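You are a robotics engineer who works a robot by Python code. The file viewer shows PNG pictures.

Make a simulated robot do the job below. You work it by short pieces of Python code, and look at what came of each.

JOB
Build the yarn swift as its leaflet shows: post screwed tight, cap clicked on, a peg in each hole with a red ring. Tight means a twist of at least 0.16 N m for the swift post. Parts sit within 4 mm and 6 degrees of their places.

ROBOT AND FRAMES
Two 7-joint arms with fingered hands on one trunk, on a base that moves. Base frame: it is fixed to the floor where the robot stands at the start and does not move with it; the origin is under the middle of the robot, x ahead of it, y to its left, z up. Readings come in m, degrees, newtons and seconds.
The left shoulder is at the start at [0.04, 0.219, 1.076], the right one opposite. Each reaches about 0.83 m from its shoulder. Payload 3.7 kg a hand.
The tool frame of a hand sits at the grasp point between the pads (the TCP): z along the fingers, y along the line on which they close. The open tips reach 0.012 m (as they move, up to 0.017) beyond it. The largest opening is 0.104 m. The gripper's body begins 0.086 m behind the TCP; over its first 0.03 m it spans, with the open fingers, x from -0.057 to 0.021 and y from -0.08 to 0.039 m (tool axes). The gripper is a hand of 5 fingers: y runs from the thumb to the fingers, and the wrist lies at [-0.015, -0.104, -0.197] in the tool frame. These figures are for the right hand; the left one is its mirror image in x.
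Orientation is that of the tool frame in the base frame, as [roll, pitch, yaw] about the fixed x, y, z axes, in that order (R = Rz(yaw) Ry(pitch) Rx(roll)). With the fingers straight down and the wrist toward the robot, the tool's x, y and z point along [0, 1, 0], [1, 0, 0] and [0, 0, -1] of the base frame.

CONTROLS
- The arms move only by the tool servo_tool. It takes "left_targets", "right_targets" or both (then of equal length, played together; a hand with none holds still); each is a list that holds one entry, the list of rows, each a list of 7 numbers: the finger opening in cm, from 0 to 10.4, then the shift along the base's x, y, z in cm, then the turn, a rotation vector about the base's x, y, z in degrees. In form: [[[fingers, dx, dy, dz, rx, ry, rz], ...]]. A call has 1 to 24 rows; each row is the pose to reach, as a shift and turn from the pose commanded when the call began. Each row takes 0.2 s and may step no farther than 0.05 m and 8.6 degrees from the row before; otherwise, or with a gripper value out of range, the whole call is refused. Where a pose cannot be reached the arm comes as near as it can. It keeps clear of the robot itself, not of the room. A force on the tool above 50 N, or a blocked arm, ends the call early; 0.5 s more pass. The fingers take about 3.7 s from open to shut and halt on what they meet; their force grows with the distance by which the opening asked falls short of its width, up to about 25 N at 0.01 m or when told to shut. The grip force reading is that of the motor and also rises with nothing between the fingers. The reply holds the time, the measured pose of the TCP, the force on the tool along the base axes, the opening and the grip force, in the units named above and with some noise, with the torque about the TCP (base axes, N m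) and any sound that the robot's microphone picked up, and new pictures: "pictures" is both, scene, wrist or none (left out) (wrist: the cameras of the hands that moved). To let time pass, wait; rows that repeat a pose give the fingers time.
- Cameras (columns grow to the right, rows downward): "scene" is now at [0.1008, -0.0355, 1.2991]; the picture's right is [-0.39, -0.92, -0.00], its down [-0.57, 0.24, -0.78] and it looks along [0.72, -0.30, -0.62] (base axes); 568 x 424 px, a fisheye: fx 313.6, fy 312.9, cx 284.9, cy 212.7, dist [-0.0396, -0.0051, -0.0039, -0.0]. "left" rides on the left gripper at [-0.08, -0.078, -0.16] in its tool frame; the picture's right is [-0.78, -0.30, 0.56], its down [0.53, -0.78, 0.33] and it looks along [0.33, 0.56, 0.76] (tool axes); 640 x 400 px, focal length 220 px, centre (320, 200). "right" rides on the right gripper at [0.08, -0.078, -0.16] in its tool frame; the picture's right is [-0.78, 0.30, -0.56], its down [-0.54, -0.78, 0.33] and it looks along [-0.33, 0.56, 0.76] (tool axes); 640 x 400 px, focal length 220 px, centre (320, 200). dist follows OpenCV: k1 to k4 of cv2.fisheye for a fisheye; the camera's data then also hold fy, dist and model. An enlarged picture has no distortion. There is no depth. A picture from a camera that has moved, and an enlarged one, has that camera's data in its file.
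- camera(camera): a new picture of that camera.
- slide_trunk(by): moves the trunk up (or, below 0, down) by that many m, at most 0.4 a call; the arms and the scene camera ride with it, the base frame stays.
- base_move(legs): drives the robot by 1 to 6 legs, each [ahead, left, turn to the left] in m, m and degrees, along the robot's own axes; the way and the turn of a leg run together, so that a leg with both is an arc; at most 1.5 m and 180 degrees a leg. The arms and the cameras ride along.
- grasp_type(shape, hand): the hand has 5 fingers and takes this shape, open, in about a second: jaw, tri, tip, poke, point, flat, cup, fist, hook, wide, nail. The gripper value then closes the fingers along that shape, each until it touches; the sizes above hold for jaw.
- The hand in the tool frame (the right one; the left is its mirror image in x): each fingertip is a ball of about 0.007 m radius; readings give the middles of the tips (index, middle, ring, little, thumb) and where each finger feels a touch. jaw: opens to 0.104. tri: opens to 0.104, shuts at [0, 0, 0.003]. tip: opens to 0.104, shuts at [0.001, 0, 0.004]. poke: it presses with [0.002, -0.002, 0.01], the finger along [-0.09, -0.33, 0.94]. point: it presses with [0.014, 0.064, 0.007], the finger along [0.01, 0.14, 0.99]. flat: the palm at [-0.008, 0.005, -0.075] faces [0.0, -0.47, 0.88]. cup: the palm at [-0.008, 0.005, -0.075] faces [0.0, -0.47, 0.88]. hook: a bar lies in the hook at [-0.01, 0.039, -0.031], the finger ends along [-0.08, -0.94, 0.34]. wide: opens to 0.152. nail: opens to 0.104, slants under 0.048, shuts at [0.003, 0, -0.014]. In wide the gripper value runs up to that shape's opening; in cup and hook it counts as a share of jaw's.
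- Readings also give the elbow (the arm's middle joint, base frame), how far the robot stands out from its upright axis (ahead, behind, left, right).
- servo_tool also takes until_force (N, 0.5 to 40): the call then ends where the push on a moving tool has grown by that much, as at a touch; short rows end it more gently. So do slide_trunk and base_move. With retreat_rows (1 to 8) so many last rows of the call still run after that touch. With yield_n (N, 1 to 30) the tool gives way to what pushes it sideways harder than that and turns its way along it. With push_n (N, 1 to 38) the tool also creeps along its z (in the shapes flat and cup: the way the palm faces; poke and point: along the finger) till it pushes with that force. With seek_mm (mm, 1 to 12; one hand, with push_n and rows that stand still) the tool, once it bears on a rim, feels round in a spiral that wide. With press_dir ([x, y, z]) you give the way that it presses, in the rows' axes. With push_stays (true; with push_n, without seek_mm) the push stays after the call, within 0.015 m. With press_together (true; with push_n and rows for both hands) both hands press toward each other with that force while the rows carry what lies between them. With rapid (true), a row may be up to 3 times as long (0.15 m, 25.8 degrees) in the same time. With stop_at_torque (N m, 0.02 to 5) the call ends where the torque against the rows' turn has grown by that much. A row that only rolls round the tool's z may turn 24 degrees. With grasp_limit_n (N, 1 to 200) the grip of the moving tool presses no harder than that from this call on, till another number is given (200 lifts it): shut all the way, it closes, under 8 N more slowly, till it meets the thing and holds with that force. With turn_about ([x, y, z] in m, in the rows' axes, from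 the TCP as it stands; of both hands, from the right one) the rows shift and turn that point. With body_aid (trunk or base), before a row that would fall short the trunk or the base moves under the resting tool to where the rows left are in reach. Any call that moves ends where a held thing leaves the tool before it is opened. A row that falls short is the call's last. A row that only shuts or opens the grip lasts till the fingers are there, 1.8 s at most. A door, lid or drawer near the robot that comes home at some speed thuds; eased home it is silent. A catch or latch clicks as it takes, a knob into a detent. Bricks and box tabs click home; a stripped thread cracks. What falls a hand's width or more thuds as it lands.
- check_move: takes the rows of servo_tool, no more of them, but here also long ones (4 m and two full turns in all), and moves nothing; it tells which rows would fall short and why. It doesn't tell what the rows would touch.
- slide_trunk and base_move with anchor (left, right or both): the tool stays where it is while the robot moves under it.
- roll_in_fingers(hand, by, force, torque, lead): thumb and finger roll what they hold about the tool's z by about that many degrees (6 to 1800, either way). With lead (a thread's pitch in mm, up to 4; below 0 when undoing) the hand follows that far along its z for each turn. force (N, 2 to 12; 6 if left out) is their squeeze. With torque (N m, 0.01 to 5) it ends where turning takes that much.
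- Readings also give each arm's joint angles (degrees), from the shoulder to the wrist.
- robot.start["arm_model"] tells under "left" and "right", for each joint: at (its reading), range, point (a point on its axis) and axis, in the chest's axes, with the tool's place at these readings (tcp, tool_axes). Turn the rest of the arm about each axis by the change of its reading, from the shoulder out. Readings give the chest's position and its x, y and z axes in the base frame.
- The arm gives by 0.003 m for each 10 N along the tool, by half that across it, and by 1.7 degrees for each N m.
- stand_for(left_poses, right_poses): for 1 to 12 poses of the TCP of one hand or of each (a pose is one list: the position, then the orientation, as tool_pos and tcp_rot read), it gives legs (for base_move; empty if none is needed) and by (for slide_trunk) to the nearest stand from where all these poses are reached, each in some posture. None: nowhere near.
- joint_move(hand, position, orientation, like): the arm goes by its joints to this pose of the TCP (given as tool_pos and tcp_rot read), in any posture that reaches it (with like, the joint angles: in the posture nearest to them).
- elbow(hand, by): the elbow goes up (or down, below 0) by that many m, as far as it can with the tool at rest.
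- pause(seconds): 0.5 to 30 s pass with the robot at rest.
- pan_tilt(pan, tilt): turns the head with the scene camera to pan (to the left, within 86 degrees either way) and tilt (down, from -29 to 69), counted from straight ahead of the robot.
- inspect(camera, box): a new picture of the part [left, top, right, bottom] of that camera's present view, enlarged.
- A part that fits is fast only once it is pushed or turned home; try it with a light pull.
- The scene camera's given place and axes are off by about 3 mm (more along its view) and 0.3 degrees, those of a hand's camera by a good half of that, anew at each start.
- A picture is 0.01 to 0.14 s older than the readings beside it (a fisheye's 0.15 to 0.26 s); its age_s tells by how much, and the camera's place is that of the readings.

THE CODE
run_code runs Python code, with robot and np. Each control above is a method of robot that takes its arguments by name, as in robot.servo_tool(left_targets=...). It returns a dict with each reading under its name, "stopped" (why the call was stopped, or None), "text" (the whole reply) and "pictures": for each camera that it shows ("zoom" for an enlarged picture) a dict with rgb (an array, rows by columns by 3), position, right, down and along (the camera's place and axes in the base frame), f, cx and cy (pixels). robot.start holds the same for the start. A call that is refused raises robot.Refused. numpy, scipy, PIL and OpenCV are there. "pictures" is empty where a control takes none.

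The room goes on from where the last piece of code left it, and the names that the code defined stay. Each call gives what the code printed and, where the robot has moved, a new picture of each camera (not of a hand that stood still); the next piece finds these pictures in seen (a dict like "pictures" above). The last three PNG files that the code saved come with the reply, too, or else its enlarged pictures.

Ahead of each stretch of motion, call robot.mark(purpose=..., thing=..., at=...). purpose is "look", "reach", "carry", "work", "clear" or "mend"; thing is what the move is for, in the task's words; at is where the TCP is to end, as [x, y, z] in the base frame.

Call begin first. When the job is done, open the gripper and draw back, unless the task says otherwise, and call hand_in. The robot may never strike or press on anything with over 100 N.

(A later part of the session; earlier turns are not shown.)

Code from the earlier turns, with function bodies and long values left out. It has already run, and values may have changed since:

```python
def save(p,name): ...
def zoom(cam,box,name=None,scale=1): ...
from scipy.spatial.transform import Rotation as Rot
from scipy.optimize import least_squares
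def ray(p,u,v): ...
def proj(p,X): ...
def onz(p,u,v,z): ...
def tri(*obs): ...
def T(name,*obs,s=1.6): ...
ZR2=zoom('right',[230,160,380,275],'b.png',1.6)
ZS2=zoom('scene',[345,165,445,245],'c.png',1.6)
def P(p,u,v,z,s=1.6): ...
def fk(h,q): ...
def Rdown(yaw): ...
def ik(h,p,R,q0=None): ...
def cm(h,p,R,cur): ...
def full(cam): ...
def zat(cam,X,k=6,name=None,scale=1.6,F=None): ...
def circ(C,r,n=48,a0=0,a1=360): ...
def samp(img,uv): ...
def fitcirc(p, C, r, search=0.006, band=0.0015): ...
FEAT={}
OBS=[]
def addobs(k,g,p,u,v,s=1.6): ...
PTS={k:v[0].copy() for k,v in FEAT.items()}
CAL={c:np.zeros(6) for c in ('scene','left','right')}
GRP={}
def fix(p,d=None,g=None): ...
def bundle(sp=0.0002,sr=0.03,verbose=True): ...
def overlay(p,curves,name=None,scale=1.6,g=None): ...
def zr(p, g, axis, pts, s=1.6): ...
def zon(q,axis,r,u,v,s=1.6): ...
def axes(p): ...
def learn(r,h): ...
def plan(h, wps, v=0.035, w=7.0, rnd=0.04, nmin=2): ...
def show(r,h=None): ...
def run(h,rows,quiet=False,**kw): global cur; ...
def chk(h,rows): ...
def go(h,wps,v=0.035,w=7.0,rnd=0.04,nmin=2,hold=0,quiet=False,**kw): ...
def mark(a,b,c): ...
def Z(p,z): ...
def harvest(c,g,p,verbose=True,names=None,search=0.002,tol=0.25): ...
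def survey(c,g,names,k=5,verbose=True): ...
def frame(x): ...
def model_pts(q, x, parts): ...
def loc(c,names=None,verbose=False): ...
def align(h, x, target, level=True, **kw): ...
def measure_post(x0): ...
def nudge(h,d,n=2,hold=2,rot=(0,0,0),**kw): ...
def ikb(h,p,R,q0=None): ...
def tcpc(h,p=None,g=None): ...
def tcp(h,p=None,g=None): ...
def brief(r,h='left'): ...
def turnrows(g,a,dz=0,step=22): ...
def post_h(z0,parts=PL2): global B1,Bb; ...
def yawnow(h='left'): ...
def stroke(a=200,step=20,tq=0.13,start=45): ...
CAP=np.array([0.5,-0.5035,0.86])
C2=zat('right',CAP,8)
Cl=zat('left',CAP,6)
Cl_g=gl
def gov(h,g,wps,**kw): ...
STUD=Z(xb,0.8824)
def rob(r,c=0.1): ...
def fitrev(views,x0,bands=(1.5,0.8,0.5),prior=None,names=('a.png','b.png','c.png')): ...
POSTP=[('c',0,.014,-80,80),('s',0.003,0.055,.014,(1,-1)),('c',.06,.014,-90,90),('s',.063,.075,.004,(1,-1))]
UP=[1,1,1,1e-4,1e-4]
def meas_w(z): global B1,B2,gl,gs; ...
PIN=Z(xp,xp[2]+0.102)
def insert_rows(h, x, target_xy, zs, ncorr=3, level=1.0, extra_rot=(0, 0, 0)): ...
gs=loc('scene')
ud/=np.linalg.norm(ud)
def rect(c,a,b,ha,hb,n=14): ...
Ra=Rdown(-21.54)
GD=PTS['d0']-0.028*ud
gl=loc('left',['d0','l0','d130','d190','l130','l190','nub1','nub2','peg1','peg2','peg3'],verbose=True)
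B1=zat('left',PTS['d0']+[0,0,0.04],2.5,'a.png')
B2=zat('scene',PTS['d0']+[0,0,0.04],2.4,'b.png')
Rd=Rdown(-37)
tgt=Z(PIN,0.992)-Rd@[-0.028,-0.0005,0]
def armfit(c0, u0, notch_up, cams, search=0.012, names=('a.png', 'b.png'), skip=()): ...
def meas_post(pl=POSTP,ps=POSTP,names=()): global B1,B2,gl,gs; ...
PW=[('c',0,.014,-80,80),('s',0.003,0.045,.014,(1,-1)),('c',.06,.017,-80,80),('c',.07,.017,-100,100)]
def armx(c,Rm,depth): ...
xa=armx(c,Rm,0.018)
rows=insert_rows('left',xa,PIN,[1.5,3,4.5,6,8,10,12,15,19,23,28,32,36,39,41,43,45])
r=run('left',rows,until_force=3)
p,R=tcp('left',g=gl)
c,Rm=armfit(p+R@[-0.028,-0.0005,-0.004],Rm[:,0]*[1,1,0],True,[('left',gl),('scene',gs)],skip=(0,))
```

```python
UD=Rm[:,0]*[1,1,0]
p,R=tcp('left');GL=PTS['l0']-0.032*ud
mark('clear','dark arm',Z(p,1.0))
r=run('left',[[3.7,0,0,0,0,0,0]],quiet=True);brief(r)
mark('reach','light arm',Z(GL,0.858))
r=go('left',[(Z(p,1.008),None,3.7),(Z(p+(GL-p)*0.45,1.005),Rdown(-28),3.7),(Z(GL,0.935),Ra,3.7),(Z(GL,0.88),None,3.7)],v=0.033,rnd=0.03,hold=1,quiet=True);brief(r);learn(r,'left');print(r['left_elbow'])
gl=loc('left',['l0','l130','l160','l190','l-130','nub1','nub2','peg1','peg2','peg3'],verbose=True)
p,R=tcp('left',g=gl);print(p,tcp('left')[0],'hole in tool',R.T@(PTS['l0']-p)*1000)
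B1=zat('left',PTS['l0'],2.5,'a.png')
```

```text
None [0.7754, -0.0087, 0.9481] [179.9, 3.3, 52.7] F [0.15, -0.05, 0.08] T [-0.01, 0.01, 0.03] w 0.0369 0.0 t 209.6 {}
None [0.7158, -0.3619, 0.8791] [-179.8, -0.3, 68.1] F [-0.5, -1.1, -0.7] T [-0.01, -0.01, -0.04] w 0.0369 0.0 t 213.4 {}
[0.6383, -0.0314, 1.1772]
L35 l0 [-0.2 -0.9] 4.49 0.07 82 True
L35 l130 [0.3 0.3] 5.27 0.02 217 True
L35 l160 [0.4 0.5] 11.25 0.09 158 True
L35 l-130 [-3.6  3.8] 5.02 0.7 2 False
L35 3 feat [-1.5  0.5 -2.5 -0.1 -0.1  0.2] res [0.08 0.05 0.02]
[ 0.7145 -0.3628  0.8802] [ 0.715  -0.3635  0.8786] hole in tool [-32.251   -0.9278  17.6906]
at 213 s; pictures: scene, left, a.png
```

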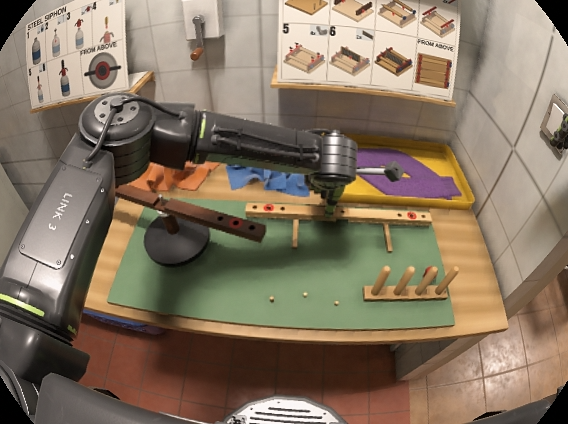

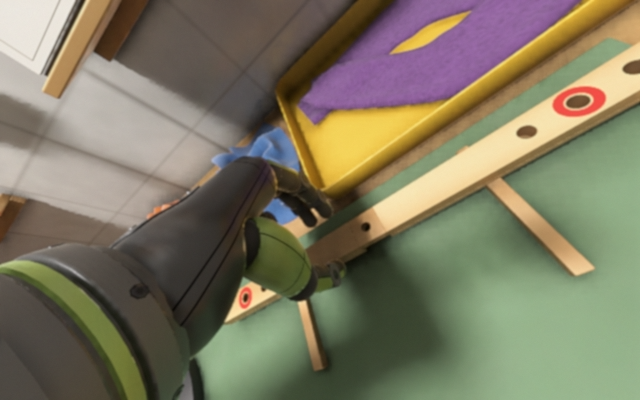

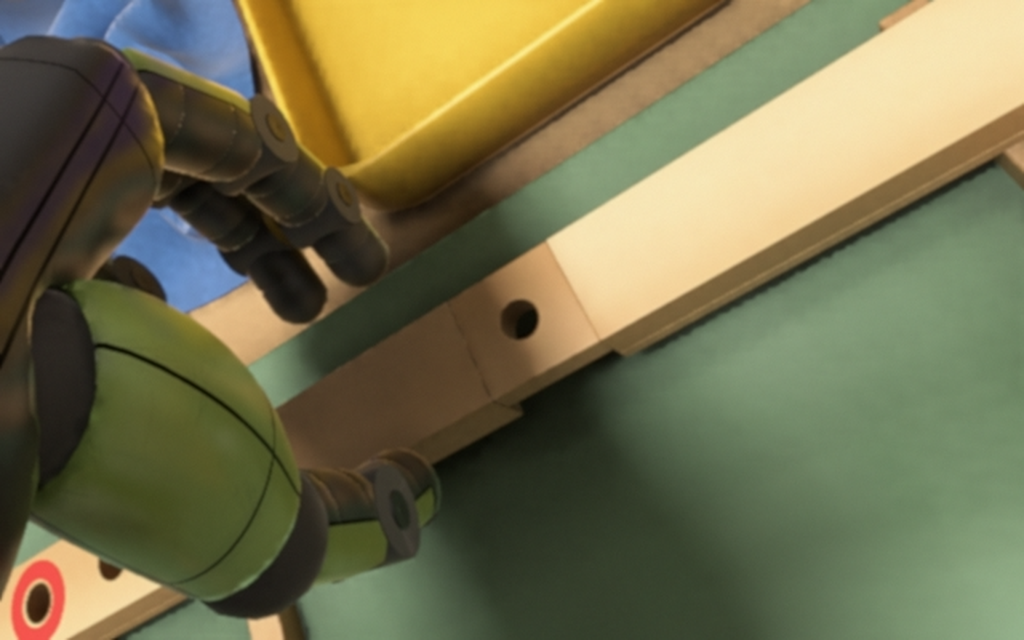

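```python
r=gov('left',gl,[(Z(GL,0.8575)+Ra@[0,0.0005,0],Ra,3.4)],v=0.007,until_force=4,quiet=True);brief(r)
assert not r['stopped']
r=run('left',[[0,0,0,0,0,0,0]]*2,grasp_limit_n=25,quiet=True);brief(r);print(r.get('left_touch'))
assert 0.015<r['left_grip_width']<0.026
Rl=Rdown(-127.3);tgt=Z(PIN,0.993)-Rl@[-0.032,-0.0005,0]
mark('carry','light arm',Z(tgt,0.95))
p,R=tcp('left')
r=go('left',[(p+[0,0,0.04],None,0)],v=0.012,quiet=True);brief(r)
assert 0.015<r['left_grip_width']<0.026
r=go('left',[(Z(p,0.985),None,0),(Z(p+(tgt-p)*0.15,1.012),Rdown(-28),0),(Z(tgt,1.012),Rl,0),(tgt,None,0)],v=0.03,w=6.5,rnd=0.03,hold=2);learn(r,'left')
STATIC=['nub1','nub2','peg1','peg2','peg3','peg4']
```

```text
None [0.7145, -0.3614, 0.8585] [-179.8, 0.3, 68.7] F [0.1, -0.1, -0.4] T [0.02, -0.02, 0.03] w 0.0343 0.1 t 214.9 {}
None [0.7137, -0.362, 0.8563] [-179.8, 0.3, 68.7] F [0.06, -0.03, 0.24] T [-0.02, 0.0, 0.02] w 0.0195 25.3 t 216.4 {}
[[-0.008, 0.0122, 0.0039], [0.0087, 0.0114, 0.0027], None, None, [0.0003, -0.013, 0.003]]
None [0.7127, -0.3609, 0.8976] [-179.8, 0.2, 68.7] F [0.8, 0.0, -1.6] T [0.03, -0.03, -0.02] w 0.0193 25.0 t 217.9 {}
left_tool_pos: [0.7856, -0.0523, 0.9924]
left_tcp_rot: [179.6, 0.1, -37.3]
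left_force: [0.0, -0.3, -0.5]
left_torque: [-0.02, -0.03, 0.01]
left_grip_width: 0.0192
left_gripper_force: 25.3
left_shape: tri
left_fingertips: [[-0.0078, 0.0171, 0.0042], [0.0091, 0.0174, 0.0027], [0.0247, -0.0054, -0.0646], [0.0374, -0.006, -0.0694], [0.0016, -0.0184, 0.0023]]
left_touch: [[-0.0081, 0.012, 0.0034], [0.0081, 0.0114, 0.0037], -, -, [0.0014, -0.0139, 0.0027]]
left_joint angles: [92.6, 49.6, -86.3, 69.9, 126.8, -91.4, -81.8]
left_elbow: [0.6321, 0.2075, 1.1633]
left joints allow a turn about the tool's z of: [90.0, -250.0]
at 223 s; pictures: scene, left
```

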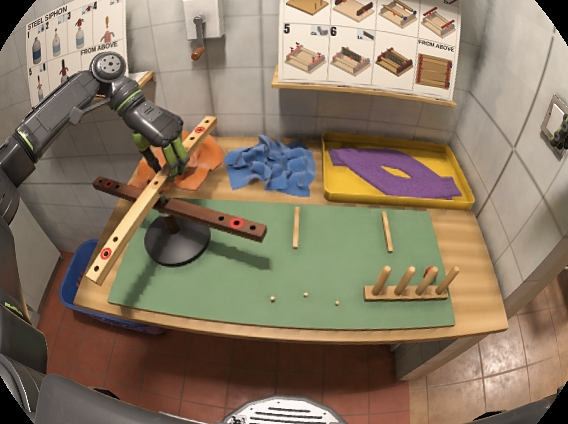

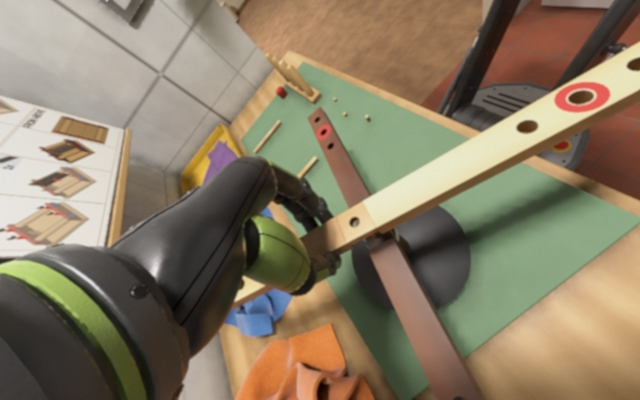

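```python
gs=loc('scene');gl=loc('left')
Bs=zat('scene',STUD-[0,0,0.02],6);Bb=zat('left',STUD-[0,0,0.03],3)
xb=fitrev([(Bs,gs,[('c',0,.0747,-70,110)]),(Bb,gl,[('c',0,.0747,-40,70)])],[*Z(PIN,0.8501),0,0],bands=(3,2,1,.5),prior=UP,names=())
cD,RD=armfit(Z(PIN,0.954),UD,True,[('left',gl),('scene',gs)],skip=(0,),names=())
p,R=tcp('left',g=gl)
c,Rm=armfit(p+R@[-0.032,-0.0005,-0.003],-R[:,0]+[0,0,-0.06],False,[('left',gl),('scene',gs)]);print('off',(c-PIN)*1000,(cD-PIN)*1000)
```

```text
S36 6 feat [ 0.2  0.3 -0.  -0.6 -0.1  0.3] res [0.19 0.24 0.05 0.04 0.06 0.05]
L37 6 feat [-0.7 -2.3 -1.2 -0.1  0.4 -0.9] res [0.07 0.14 0.25 0.16 0.14 0.6 ]
fit [ 0.7582 -0.0349  0.851 ] tilt [0. 0.] med 0.047 used [0.95, 0.75]
arm c [ 0.7583 -0.0344  0.9543] az -127.28 slope 0.06 [('l', 130, 0.36), ('l', 160, 0.25), ('l', 190, 0.25), ('s', -190, 0.06), ('s', -160, 0.16), ('s', -130, 0.1), ('s', 130, 0.2), ('s', 160, 0.35), ('s', 190, 0.22)]
arm c [ 0.7595 -0.0343  0.9992] az 142.11 slope -4.35 [('l', 0, 2.37), ('l', 130, 0.38), ('l', 160, 0.07), ('s', -190, 0.22), ('s', -130, 0.15), ('s', 0, 0.49), ('s', 130, 0.39), ('s', 160, 0.47), ('s', 190, 0.43)]
off [ 1.1026  0.4955 30.7951] [ -0.0483   0.4342 -14.1353]
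at 223 s; pictures: a.png, b.png
```

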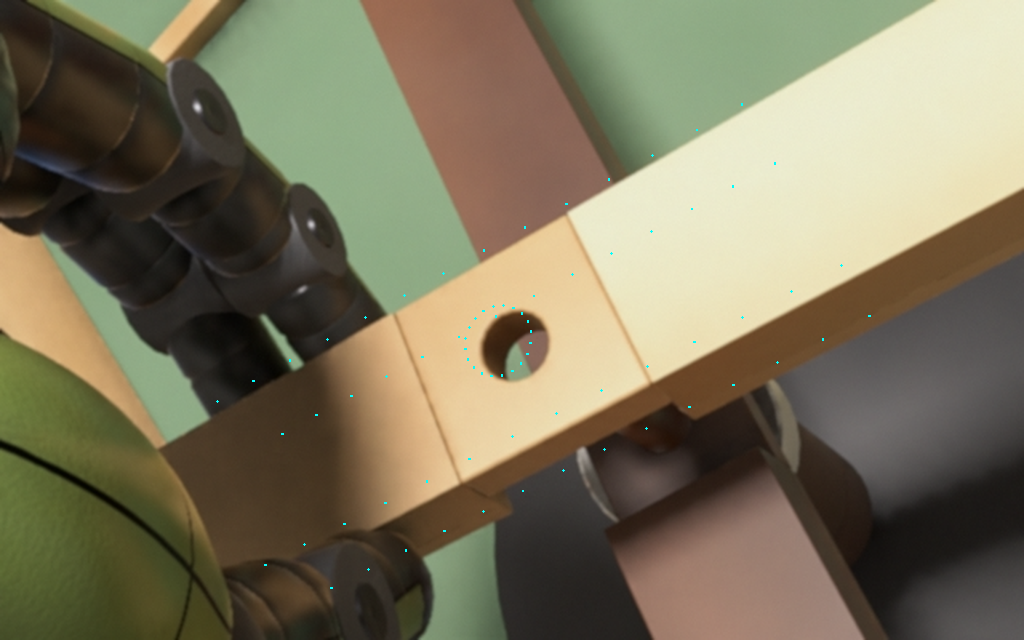

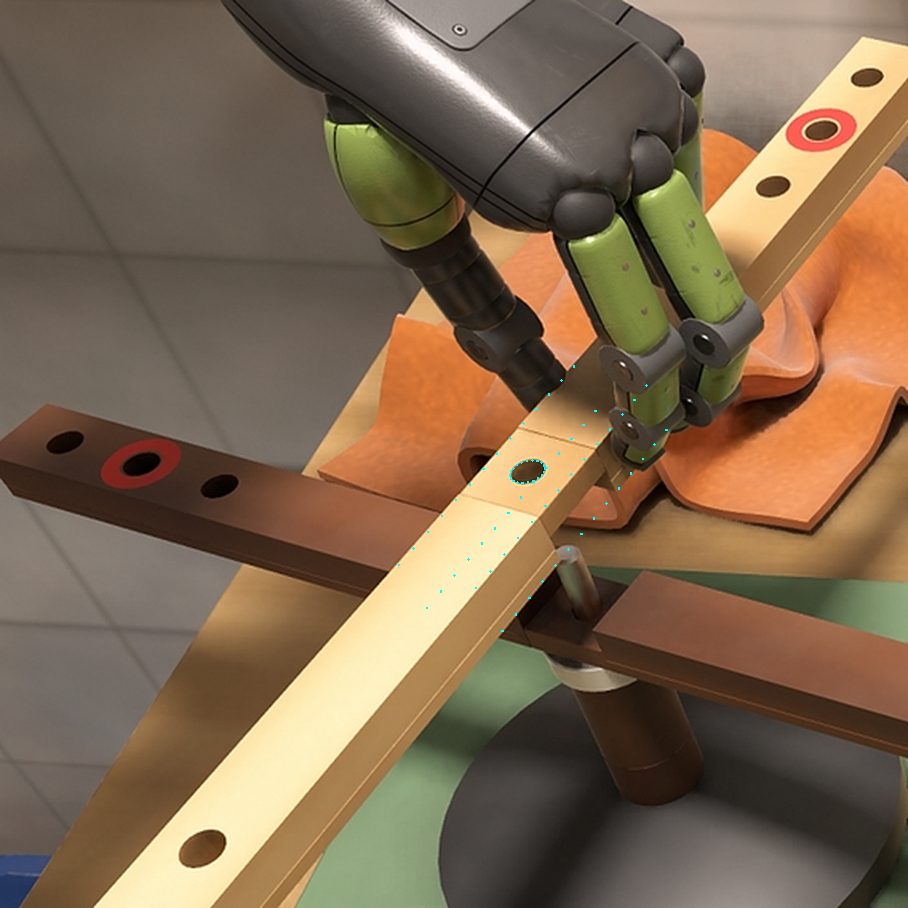

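```python
def setarm(tag,c,Rm):
    for s in (-190,-160,-130,130,160,190):
        k=f'{tag}{s}';PTS[k]=c+Rm@[s/1000,0,0];FEAT[k]=(PTS[k],0.0114 if abs(s)==160 else 0.0053)
    return [f'{tag}{s}' for s in (-190,-130,130,190)]
print('scene only');cD1,RD1=armfit(cD,UD,True,[('scene',gs)],skip=(0,),names=(),search=0.003);c1,R1=armfit(c,Rm[:,0],False,[('scene',gs)],names=(),search=0.003)
print('left only');c2,R2=armfit(c,Rm[:,0],False,[('left',gl)],names=(),search=0.003)
A=zat('left',c,4);B=zat('scene',c,8)
def tri_circ(C,rr,views,search=0.004):
    obs=[]
    for p_,g in views:
        q=fix(p_,g=g);o=fitcirc(q,C,rr,search=search,band=0.001);print('  ',o);obs.append((q,*proj(q,o[0])))
    return tri(*obs)
print(tri_circ(c,0.0046,[(A,gl),(B,gs)]))
X=c+Rm@[0.13,0,0];print(X,tri_circ(X,0.0053,[(zat('left',X,4),gl),(zat('scene',X,8),gs)]))
X=c+Rm@[0.16,0,0];print(X,tri_circ(X,0.0053,[(zat('left',X,4),gl),(zat('scene',X,8),gs)]))
print(p,R.T@(c-p))
```

```text
scene only
arm c [ 0.7595 -0.0344  0.9532] az -127.12 slope -0.05 [('s', -190, 0.09), ('s', -160, 0.17), ('s', -130, 0.07), ('s', 130, 0.07), ('s', 160, 0.13), ('s', 190, 0.06)]
arm c [ 0.7601 -0.0343  0.9989] az 142.15 slope -4.31 [('s', -190, 0.04), ('s', -130, 0.03), ('s', 0, 0.04), ('s', 130, 0.02), ('s', 190, 0.05)]
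left only
arm c [ 0.759  -0.034   0.9955] az 142.25 slope -3.44 [('l', 0, 0.0), ('l', 130, 0.03), ('l', 160, 0.02)]
   (array([ 0.7592, -0.0318,  0.9992]), np.float64(0.004579207535209376), np.float64(0.05286799392187063), np.float64(167.56673163060196))
   (array([ 0.7594, -0.0345,  0.9992]), np.float64(0.004747563435127395), np.float64(0.15264583515957006), np.float64(236.29893179462204))
(array([ 0.7597, -0.0335,  0.9982]), array([0.0011, 0.0011]))
   (array([0.6576, 0.0457, 0.9894]), np.float64(0.005173229119160657), np.float64(0.09311440033444542), np.float64(249.3960018601699))
   (array([0.6575, 0.0451, 0.9894]), np.float64(0.005421698179891979), np.float64(0.15744545091862047), np.float64(250.08640587836288))
[0.6572 0.0453 0.9894] (array([0.6576, 0.0454, 0.9892]), array([0.0003, 0.0003]))
   (array([0.6338, 0.0639, 0.9871]), np.float64(0.005249603830659189), np.float64(0.1233535236487171), np.float64(152.014246522905))
   (array([0.6338, 0.0634, 0.9871]), np.float64(0.005483808764329307), np.float64(0.1115849362038816), np.float64(160.4097777300488))
[0.6336 0.0637 0.9871] (array([0.6338, 0.0637, 0.987 ]), array([0.0002, 0.0002]))
[ 0.7828 -0.0524  0.9949] [-0.0295 -0.0002 -0.0043]
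at 223 s; pictures: 851_zoom.png, 853_zoom.png, 855_zoom.png
```

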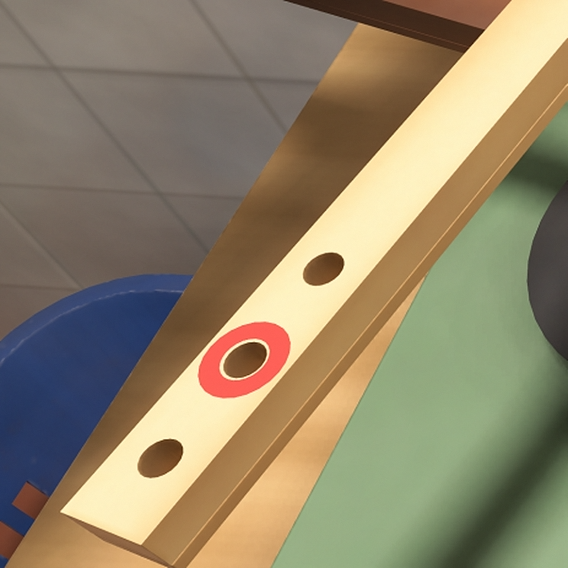

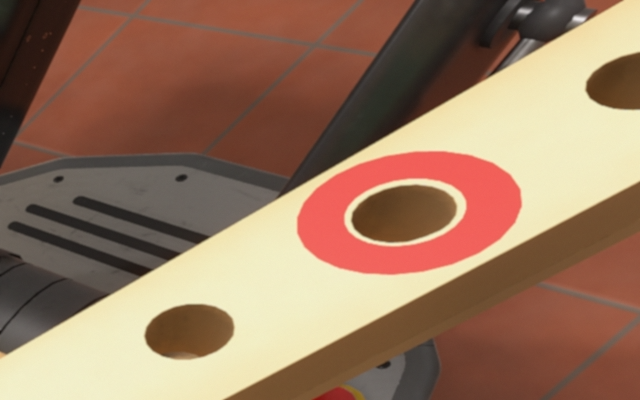

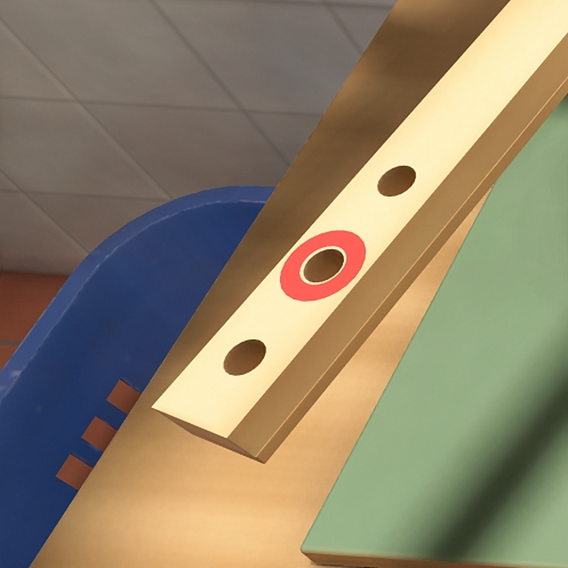

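```python
def joint(arms,gl,gs,pinxy=None):
    # arms: list of (c,Rm,holes,fixed centre?) ; refines left view and arm poses together
    O=[];Fs={c_:full(c_) for c_ in ('left','scene')}
    for i,(c_,Rm_,hs,fx) in enumerate(arms):
        for cam,g in (('left',gl),('scene',gs)):
            F=Fs[cam];Hh,W=F['rgb'].shape[:2]
            for s in hs:
                X=c_+Rm_@[s/1000,0,0];u,v=proj(F,X)
                if not(8<u<W-8 and 8<v<Hh-8): continue
                p_=zat(cam,X,6,F=F);q=fix(p_,g=g);rr=0.0046 if s==0 else 0.0053
                o=fitcirc(q,X,rr,search=0.004,band=0.0008)
                if o is not None and o[2]<0.25 and abs(o[1]-rr)<0.0006 and o[3]>20: O.append((i,s,cam,p_,proj(q,o[0])))
    St=[o for o in OBS if o[2]==gl];gp=np.array([0.0012]*3+[np.radians(0.15)]*3)
    def un(x): return [(a[0]+x[6+5*i:9+5*i]/1000,a[1]@Rot.from_rotvec([0,x[9+5*i]/200,x[10+5*i]/200]).as_matrix()) for i,a in enumerate(arms)]
    def f(x):
        o=[];A=un(x)
        for k,_,_,p_,uv in St:
            a,d=ray(fix(p_,CAL['left']+x[:6]*gp),*uv);o.append(np.cross(PTS[k]-a,d)*1000/0.3)
        for i,s,cam,p_,uv in O:
            a,d=ray(fix(p_,CAL['left']+x[:6]*gp) if cam=='left' else fix(p_,g=gs),*uv);o.append(np.cross(A[i][0]+A[i][1]@[s/1000,0,0]-a,d)*1000/0.1)
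        for i,a in enumerate(arms):
            if a[3] is not None: o.append((A[i][0]-a[3])*1000/0.4)
        return np.r_[np.concatenate(o),x[:6]]
    so=least_squares(f,np.zeros(6+5*len(arms)));GRP[gl]=so.x[:6]*gp
    print(so.x[:6].round(1),np.linalg.norm(so.fun[:-6].reshape(-1,3),axis=1).round(1),[(o[0],o[1],o[2][0]) for o in O])
    for c_,R_ in un(so.x): print(c_,'az',round(np.degrees(np.arctan2(R_[1,0],R_[0,0])),2),'slope',round(np.degrees(np.arcsin(R_[2,0])),2),'off',(c_-PIN)*1000)
    return un(so.x)
(cD,RD),(c,Rm)=joint([(cD,RD,(-190,-130,130,160,190),Z(PIN,0.9543)),(c,Rm,(-190,-130,0,130,160,190),None)],gl,gs)
print(tcp('left',g=gl)[0],tcp('left')[0])
xb=fitrev([(Bb,gl,[('c',0,.0747,-40,70)])],[*Z(PIN,0.8501),0,0],bands=(3,2,1,.5),prior=[1,1,1e-5,1e-4,1e-4],names=())
```

```text
[-2.1 -1.  -1.  -0.2  1.1  1. ] [1.1 0.6 1.1 1.2 1.6 3.7 3.  1.8 1.1 0.2 0.5 1.7 1.8 2.1 5.5 1.  1.4 1.6 1.2 1.  0.5 0.1 0.4 0.8] [(0, 130, 'l'), (0, 160, 'l'), (0, 190, 'l'), (0, -190, 's'), (0, -130, 's'), (0, 130, 's'), (0, 160, 's'), (0, 190, 's'), (1, 0, 'l'), (1, 130, 'l'), (1, 160, 'l'), (1, -190, 's'), (1, -130, 's'), (1, 0, 's'), (1, 130, 's'), (1, 160, 's'), (1, 190, 's')]
[ 0.7585 -0.0345  0.9542] az -127.2 slope 0.05 off [  0.1304   0.2795 -14.2222]
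[ 0.7603 -0.0342  0.9987] az 142.15 slope -4.32 off [ 1.878   0.5851 30.2209]
[ 0.7839 -0.0532  0.9962] [ 0.7838 -0.0523  0.9938]
fit [ 0.7611 -0.0331  0.8501] tilt [-0. -0.] med 0.012 used [0.75]
at 223 s; pictures: 874_zoom.png, 875_zoom.png, 876_zoom.png
```

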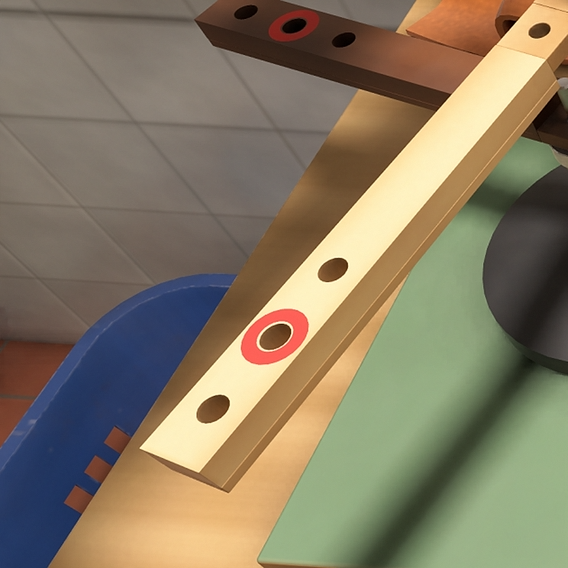

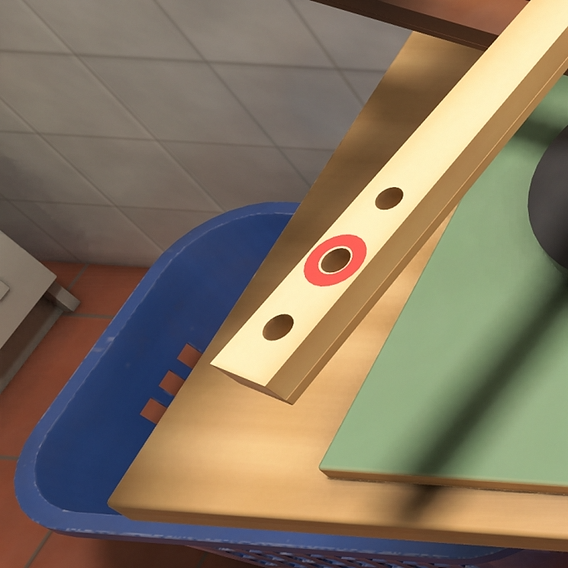

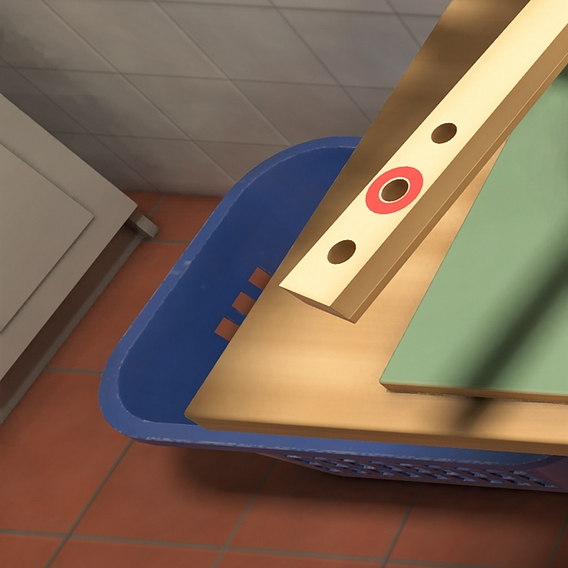

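```python
GRP[gl]=np.zeros(6)
xa=armx(np.array([0.7597,-0.0342,0.9962]),Rm,0.009)
rows=insert_rows('left',xa,PIN,[3,7,11,14,14,14,14],ncorr=4,extra_rot=(0,0,0.6))
r=run('left',rows,quiet=True);brief(r);learn(r,'left')
gs=loc('scene');gl=loc('left')
(cD,RD),(c,Rm)=joint([(cD,RD,(-190,-130,130,160,190),Z(PIN,0.9543)),(Z(PIN,0.982),Rot.from_euler('z',142.75,degrees=True).as_matrix(),(-190,-130,0,130,160,190),None)],gl,gs)
print(tcp('left',g=gl)[0],tcp('left')[0])
Bb=zat('left',STUD-[0,0,0.03],3)
xb=fitrev([(Bb,gl,[('c',0,.0747,-40,70)])],[*Z(PIN,0.8501),0,0],bands=(3,2,1,.5),prior=[1,1,1e-5,1e-4,1e-4],names=('a.png',))
B=zat('scene',c,8,'b.png')
```

```text
None [0.7835, -0.0528, 0.9767] [179.5, 4.8, -36.9] F [0.37, 0.6, -1.43] T [-0.02, -0.02, 0.01] w 0.0192 24.5 t 224.3 {}
S38 6 feat [ 0.2  0.4  0.1 -0.5 -0.2  0.2] res [0.16 0.17 0.04 0.05 0.06 0.09]
L39 3 feat [-1.  -0.4 -0.2  0.5 -1.6 -0.3] res [0.08 0.09 0.03]
[-1.8  1.2  0.5  1.6  0.4 -0.6] [0.5 0.3 0.6 0.2 0.4 0.2 0.3 0.2 0.5 0.4 0.3 1.5 0.3 0.8 0.9 0.8 0.7 0.7 1.  1.1 2. ] [(0, 130, 'l'), (0, 160, 'l'), (0, 190, 'l'), (0, -190, 's'), (0, -130, 's'), (0, 130, 's'), (0, 160, 's'), (0, 190, 's'), (1, 0, 'l'), (1, 130, 'l'), (1, 160, 'l'), (1, -190, 's'), (1, -130, 's'), (1, 0, 's'), (1, 130, 's'), (1, 160, 's'), (1, 190, 's')]
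[ 0.7588 -0.0344  0.9538] az -127.16 slope -0.04 off [  0.4423   0.3885 -14.7013]
[ 0.7594 -0.0354  0.9815] az 142.64 slope 0.6 off [ 1.0222 -0.6091 13.003 ]
[ 0.783  -0.0541  0.9777] [ 0.7816 -0.0525  0.9775]
fit [ 0.7607 -0.0331  0.8501] tilt [-0.  0.] med 0.005 used [0.92]
at 224 s; pictures: scene, left, a.png, b.png
```

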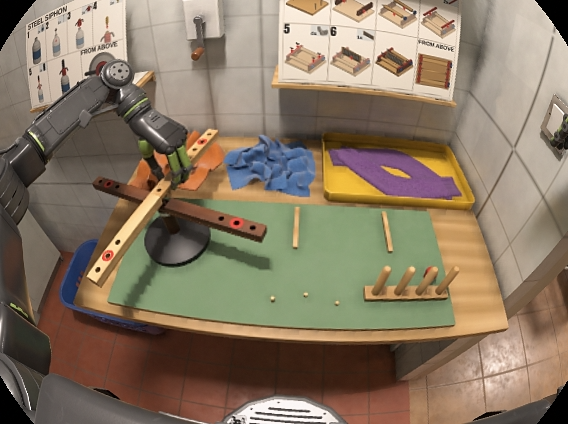

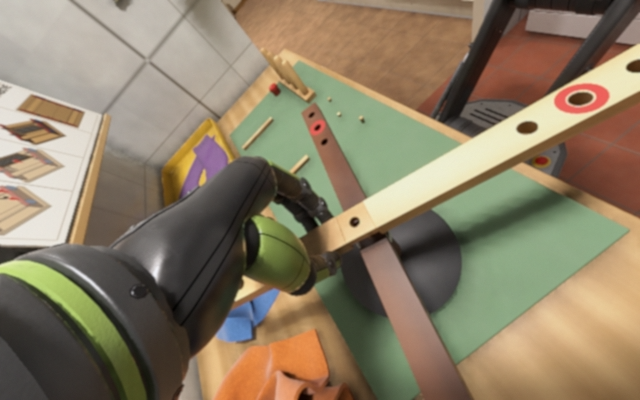

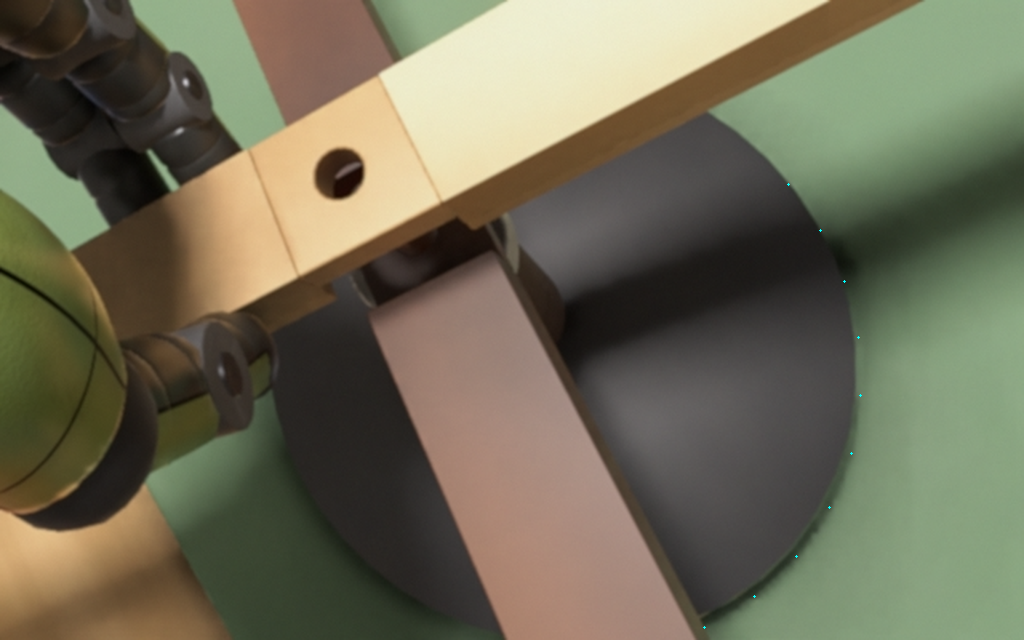

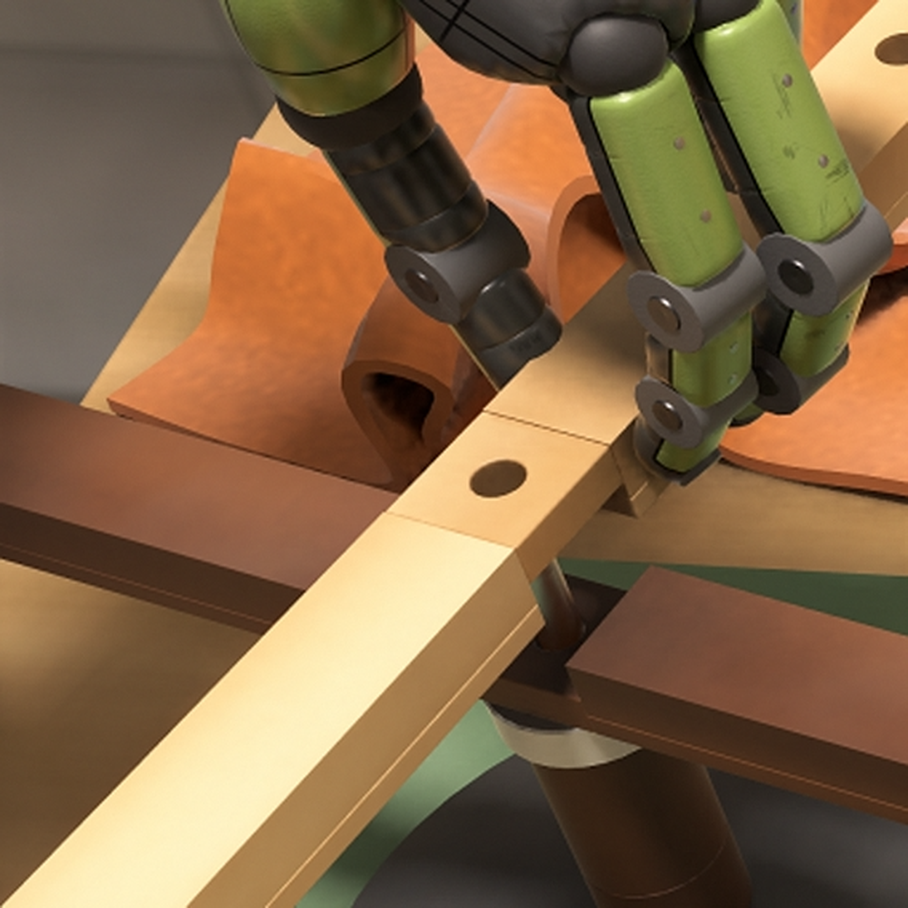

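```python
xa=armx(c,Rm,0.009)
rows=insert_rows('left',xa,(PIN+cD)/2,[1.5,3,5,7,9,11,13,16,19,22,25,27,29,31],ncorr=2,extra_rot=(0,0,0.2))
r=run('left',rows,until_force=3.5,quiet=True);learn(r,'left')
gs=loc('scene');gl=loc('left');p,R=tcp('left')
(cD,RD),(c,Rm)=joint([(cD,RD,(-190,-130,130,160,190),Z(PIN,0.9543)),(Z(PIN,p[2]+0.004),Rot.from_euler('z',142.75,degrees=True).as_matrix(),(-190,-130,130,160,190),None)],gl,gs)
A=zat('left',c,4,'a.png');B=zat('scene',c,8,'b.png')
```

```text
left_tool_pos: [0.7826, -0.0519, 0.9502]
left_tcp_rot: [180.0, 3.9, -36.4]
left_force: [2.2, 0.2, -0.6]
left_torque: [-0.05, -0.03, -0.04]
left_grip_width: 0.0185
left_gripper_force: 25.1
left_shape: tri
left_fingertips: [[-0.0099, 0.0161, 0.004], [0.0092, 0.0169, 0.0037], [0.0247, -0.0054, -0.0646], [0.0374, -0.006, -0.0694], [0.0001, -0.0176, 0.0031]]
left_touch: [[-0.0098, 0.0123, 0.0031], [0.0095, 0.0132, 0.0039], -, -, [0.0, -0.0148, 0.0024]]
left_joint angles: [88.0, 48.1, -86.7, 67.9, 125.4, -90.3, -82.1]
left_elbow: [0.6374, 0.2007, 1.1447]
left joints allow a turn about the tool's z of: [90.0, -250.0]
stopped in row 14 (left hand): the force on the tool changed by as much as was asked; the commanded pose now lies on the row's line, as far along as the tool got
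S40 6 feat [ 0.1  0.2  0.2 -0.6  0.   0.4] res [0.13 0.22 0.11 0.06 0.06 0.03]
L41 6 feat [-0.4 -0.4 -1.6 -0.2 -0.4  0.8] res [0.08 0.12 0.22 0.17 0.17 0.46]
[-1.1  0.6  0.1  0.8  0.5  0.5] [0.6 0.8 1.1 0.8 0.5 1.8 0.7 0.8 0.9 1.3 0.3 0.3 0.8 0.9 0.7 0.6 0.8 0.9 0.5 1.1 1.3] [(0, 130, 'l'), (0, 160, 'l'), (0, -190, 's'), (0, -130, 's'), (0, 130, 's'), (0, 160, 's'), (0, 190, 's'), (1, 130, 'l'), (1, 160, 'l'), (1, -190, 's'), (1, -130, 's'), (1, 130, 's'), (1, 160, 's'), (1, 190, 's')]
[ 0.7586 -0.0344  0.954 ] az -128.92 slope 0.06 off [  0.1882   0.3771 -14.4375]
[ 0.7586 -0.0348  0.9547] az 142.51 slope 0.27 off [  0.1833  -0.0157 -13.7111]
at 228 s; pictures: scene, left, a.png, b.png
```

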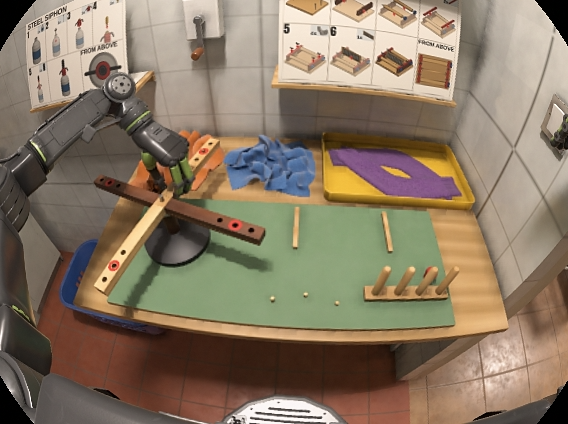

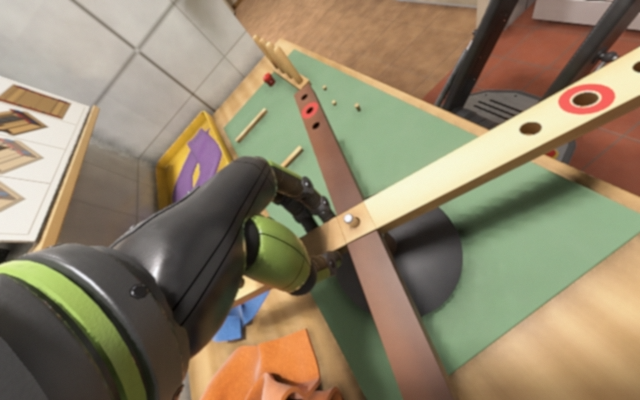

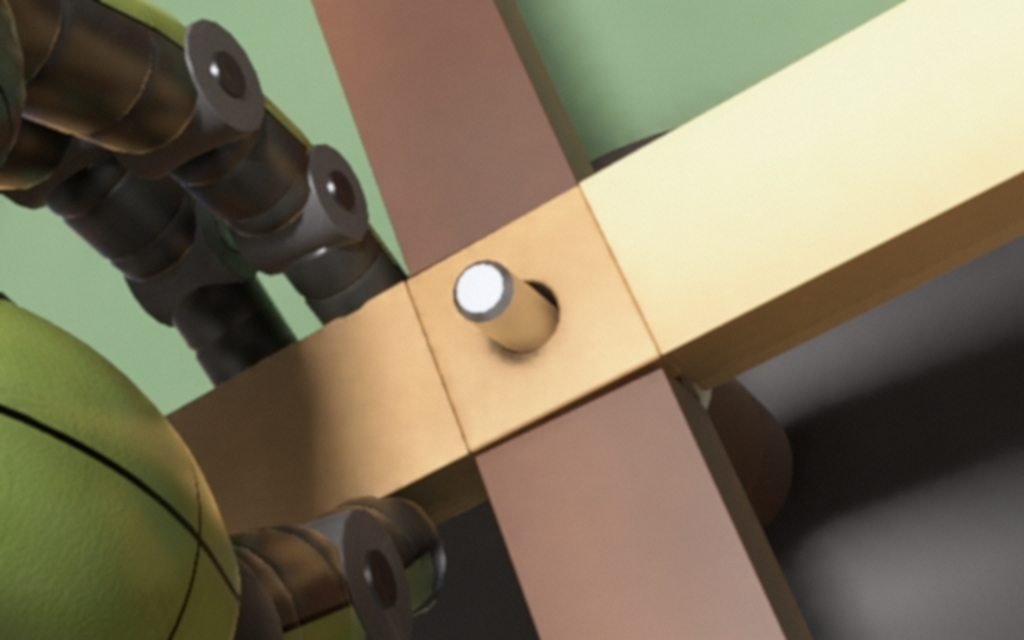

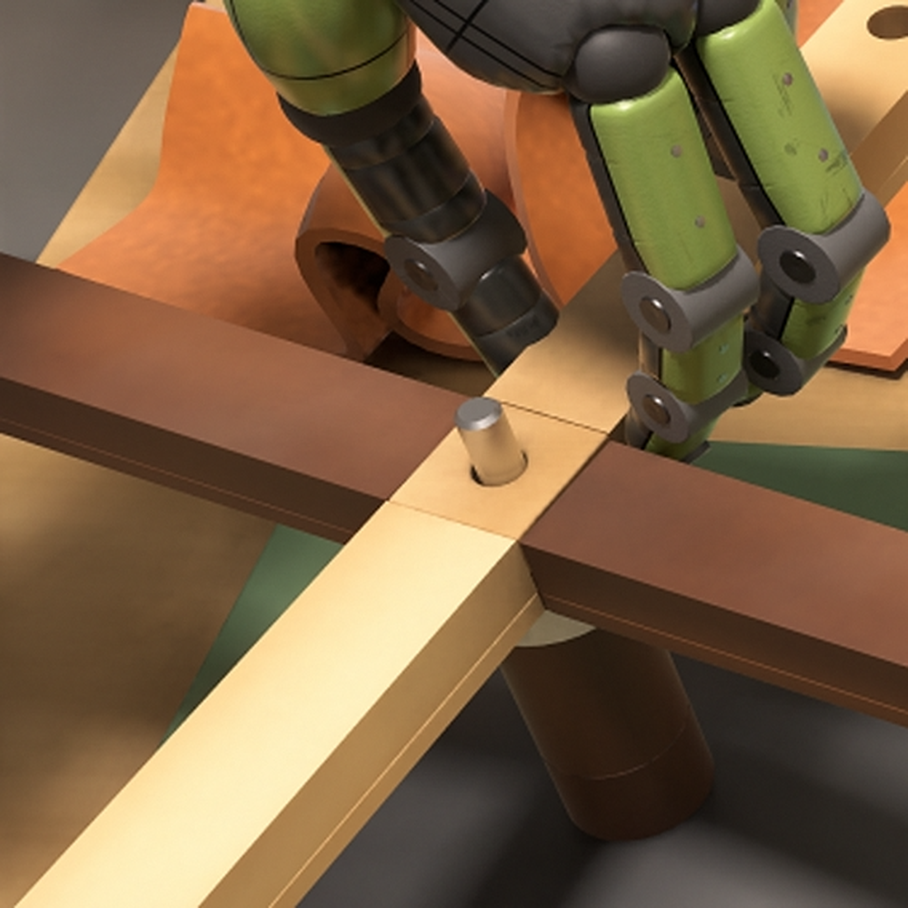

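```python
cL,RL=c,Rm
gr=loc('right',['nub1','nub2','peg1','peg2','peg3','peg4'])
C3=zat('right',CAP,8)
save(np.array(overlay(Cl,[],g=Cl_g)),'a.png')
print(T('cap',(fix(C2,g='R20'),528,940-640),(fix(ZS2,g='S0'),611,492),(fix(ZR2,g='R0'),589,429)))
zat('left',CAP,14,'b.png');save(np.array(overlay(C3,[],g=gr)),'c.png')
```

```text
R42 4 feat [ 2.3  1.8  0.2 -0.7 -0.   0.4] res [0.19 0.04 0.32 0.09]
cap [ 0.5014 -0.5058  0.8597] [0.6182 0.695  1.2024]
[ 0.5014 -0.5058  0.8597]
at 228 s; pictures: a.png, b.png, c.png
```

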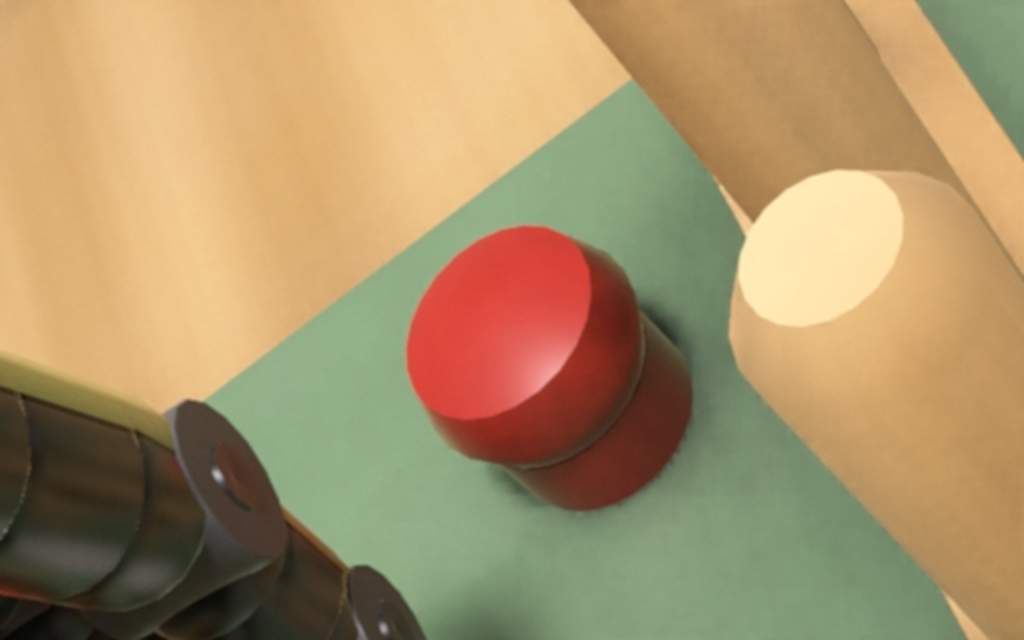

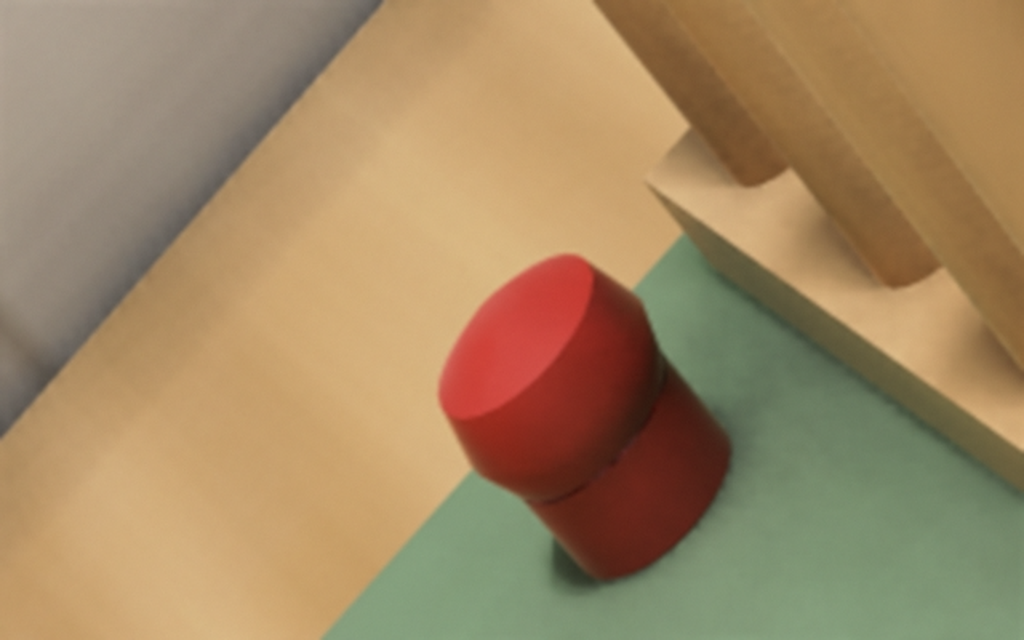

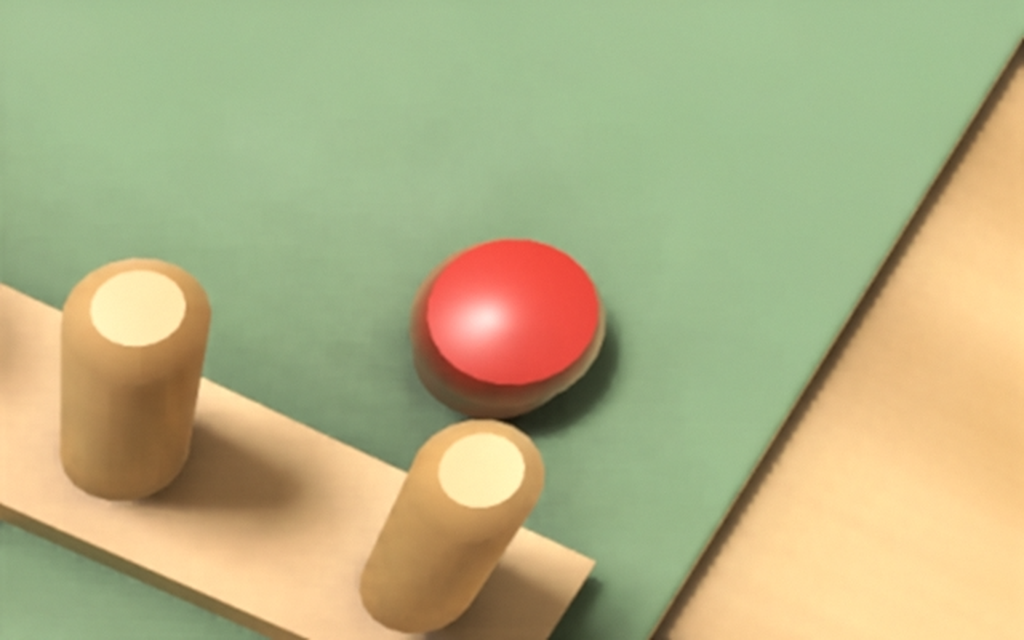

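```python
C4=zat('left',CAP,14)
ct,e=tri_circ(np.array([0.5014,-0.5058,0.8597]),0.0112,[(C3,gr),(C4,gl),(Cl,Cl_g)],search=0.003);print(ct,e)
q=fix(C4,g=gl)
def sil(q,axis,u,v,s=1.6):
    o,d=ray(q,(u+.5)/s-.5,(v+.5)/s-.5);t=-((o[:2]-axis[:2])@d[:2])/(d[:2]@d[:2]);X=o+t*d;return round(float(np.linalg.norm(X[:2]-axis[:2])*1000),1),round(float(X[2]),4)
print([sil(q,ct,*uv) for uv in [(585,258),(642,298),(670,358),(728,440),(443,405),(476,472),(528,502),(585,570)]])
print('bottom',zon(q,ct,0.011,685,528),'waist',zon(q,ct,0.011,618,456))
CAP=ct
for k in ('peg2','peg3','peg4'): print(k,[(Rdown(y).T@(PTS[k]-Z(CAP,0.855))*1000).round(0) for y in (-100,-110,-120)])
p,R=tcp('left')
for y in (-105,-112):
    rows=plan('left',[(Z(p,1.01),None,3.7),(Z(p+(CAP-p)*0.5,1.01),Rdown(y),3.7),(Z(CAP,0.975),None,3.7),(Z(CAP,0.85),None,3.7)],v=0.036,rnd=0.03);print(y,chk('left',rows),ikb('left',Z(CAP,0.852),Rdown(y)))
```

```text
(array([ 0.5017, -0.5059,  0.8597]), np.float64(0.011931251519759855), np.float64(0.10697407673155822), np.float64(73.21741270670378))
   (array([ 0.5028, -0.5045,  0.8597]), np.float64(0.01184529066466706), np.float64(0.20354793512086558), np.float64(14.011944743170481))
   (array([ 0.5023, -0.5055,  0.8597]), np.float64(0.011869474235995308), np.float64(0.11306907025884785), np.float64(54.925647447031544))
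[ 0.5021 -0.506   0.859 ] [0.0002 0.     0.0003]
[(12.0, 0.8594), (14.2, 0.8518), (12.3, 0.8447), (11.4, 0.8332), (11.5, 0.8595), (13.8, 0.8517), (11.5, 0.845), (11.8, 0.8347)]
bottom 0.834602807361253 waist 0.845992226824182
peg2 [array([-24., -85., -77.]), array([-38., -80., -77.]), array([-52., -72., -77.])]
peg3 [array([-33., -41., -77.]), array([-39., -35., -77.]), array([-45., -28., -77.])]
peg4 [array([-41.,   3., -77.]), array([-40.,  10., -77.]), array([-38.,  17., -77.])]
-105 True (array([ 72.9486, -14.0992, -86.9706,  62.6467,  76.4049, -52.0339,  -7.308 ]), np.float64(0.002652550808244794), np.float64(8.900762525780806), array([ 0.5719, -0.1171,  1.0614]))
-112 True (array([ 72.8753, -15.2239, -85.8922,  58.6072,  83.205 , -53.3814, -19.8379]), np.float64(0.002222318736288633), np.float64(7.776110630097653), array([ 0.5679, -0.1218,  1.062 ]))
at 228 s; pictures: scene, 978_zoom.png
```

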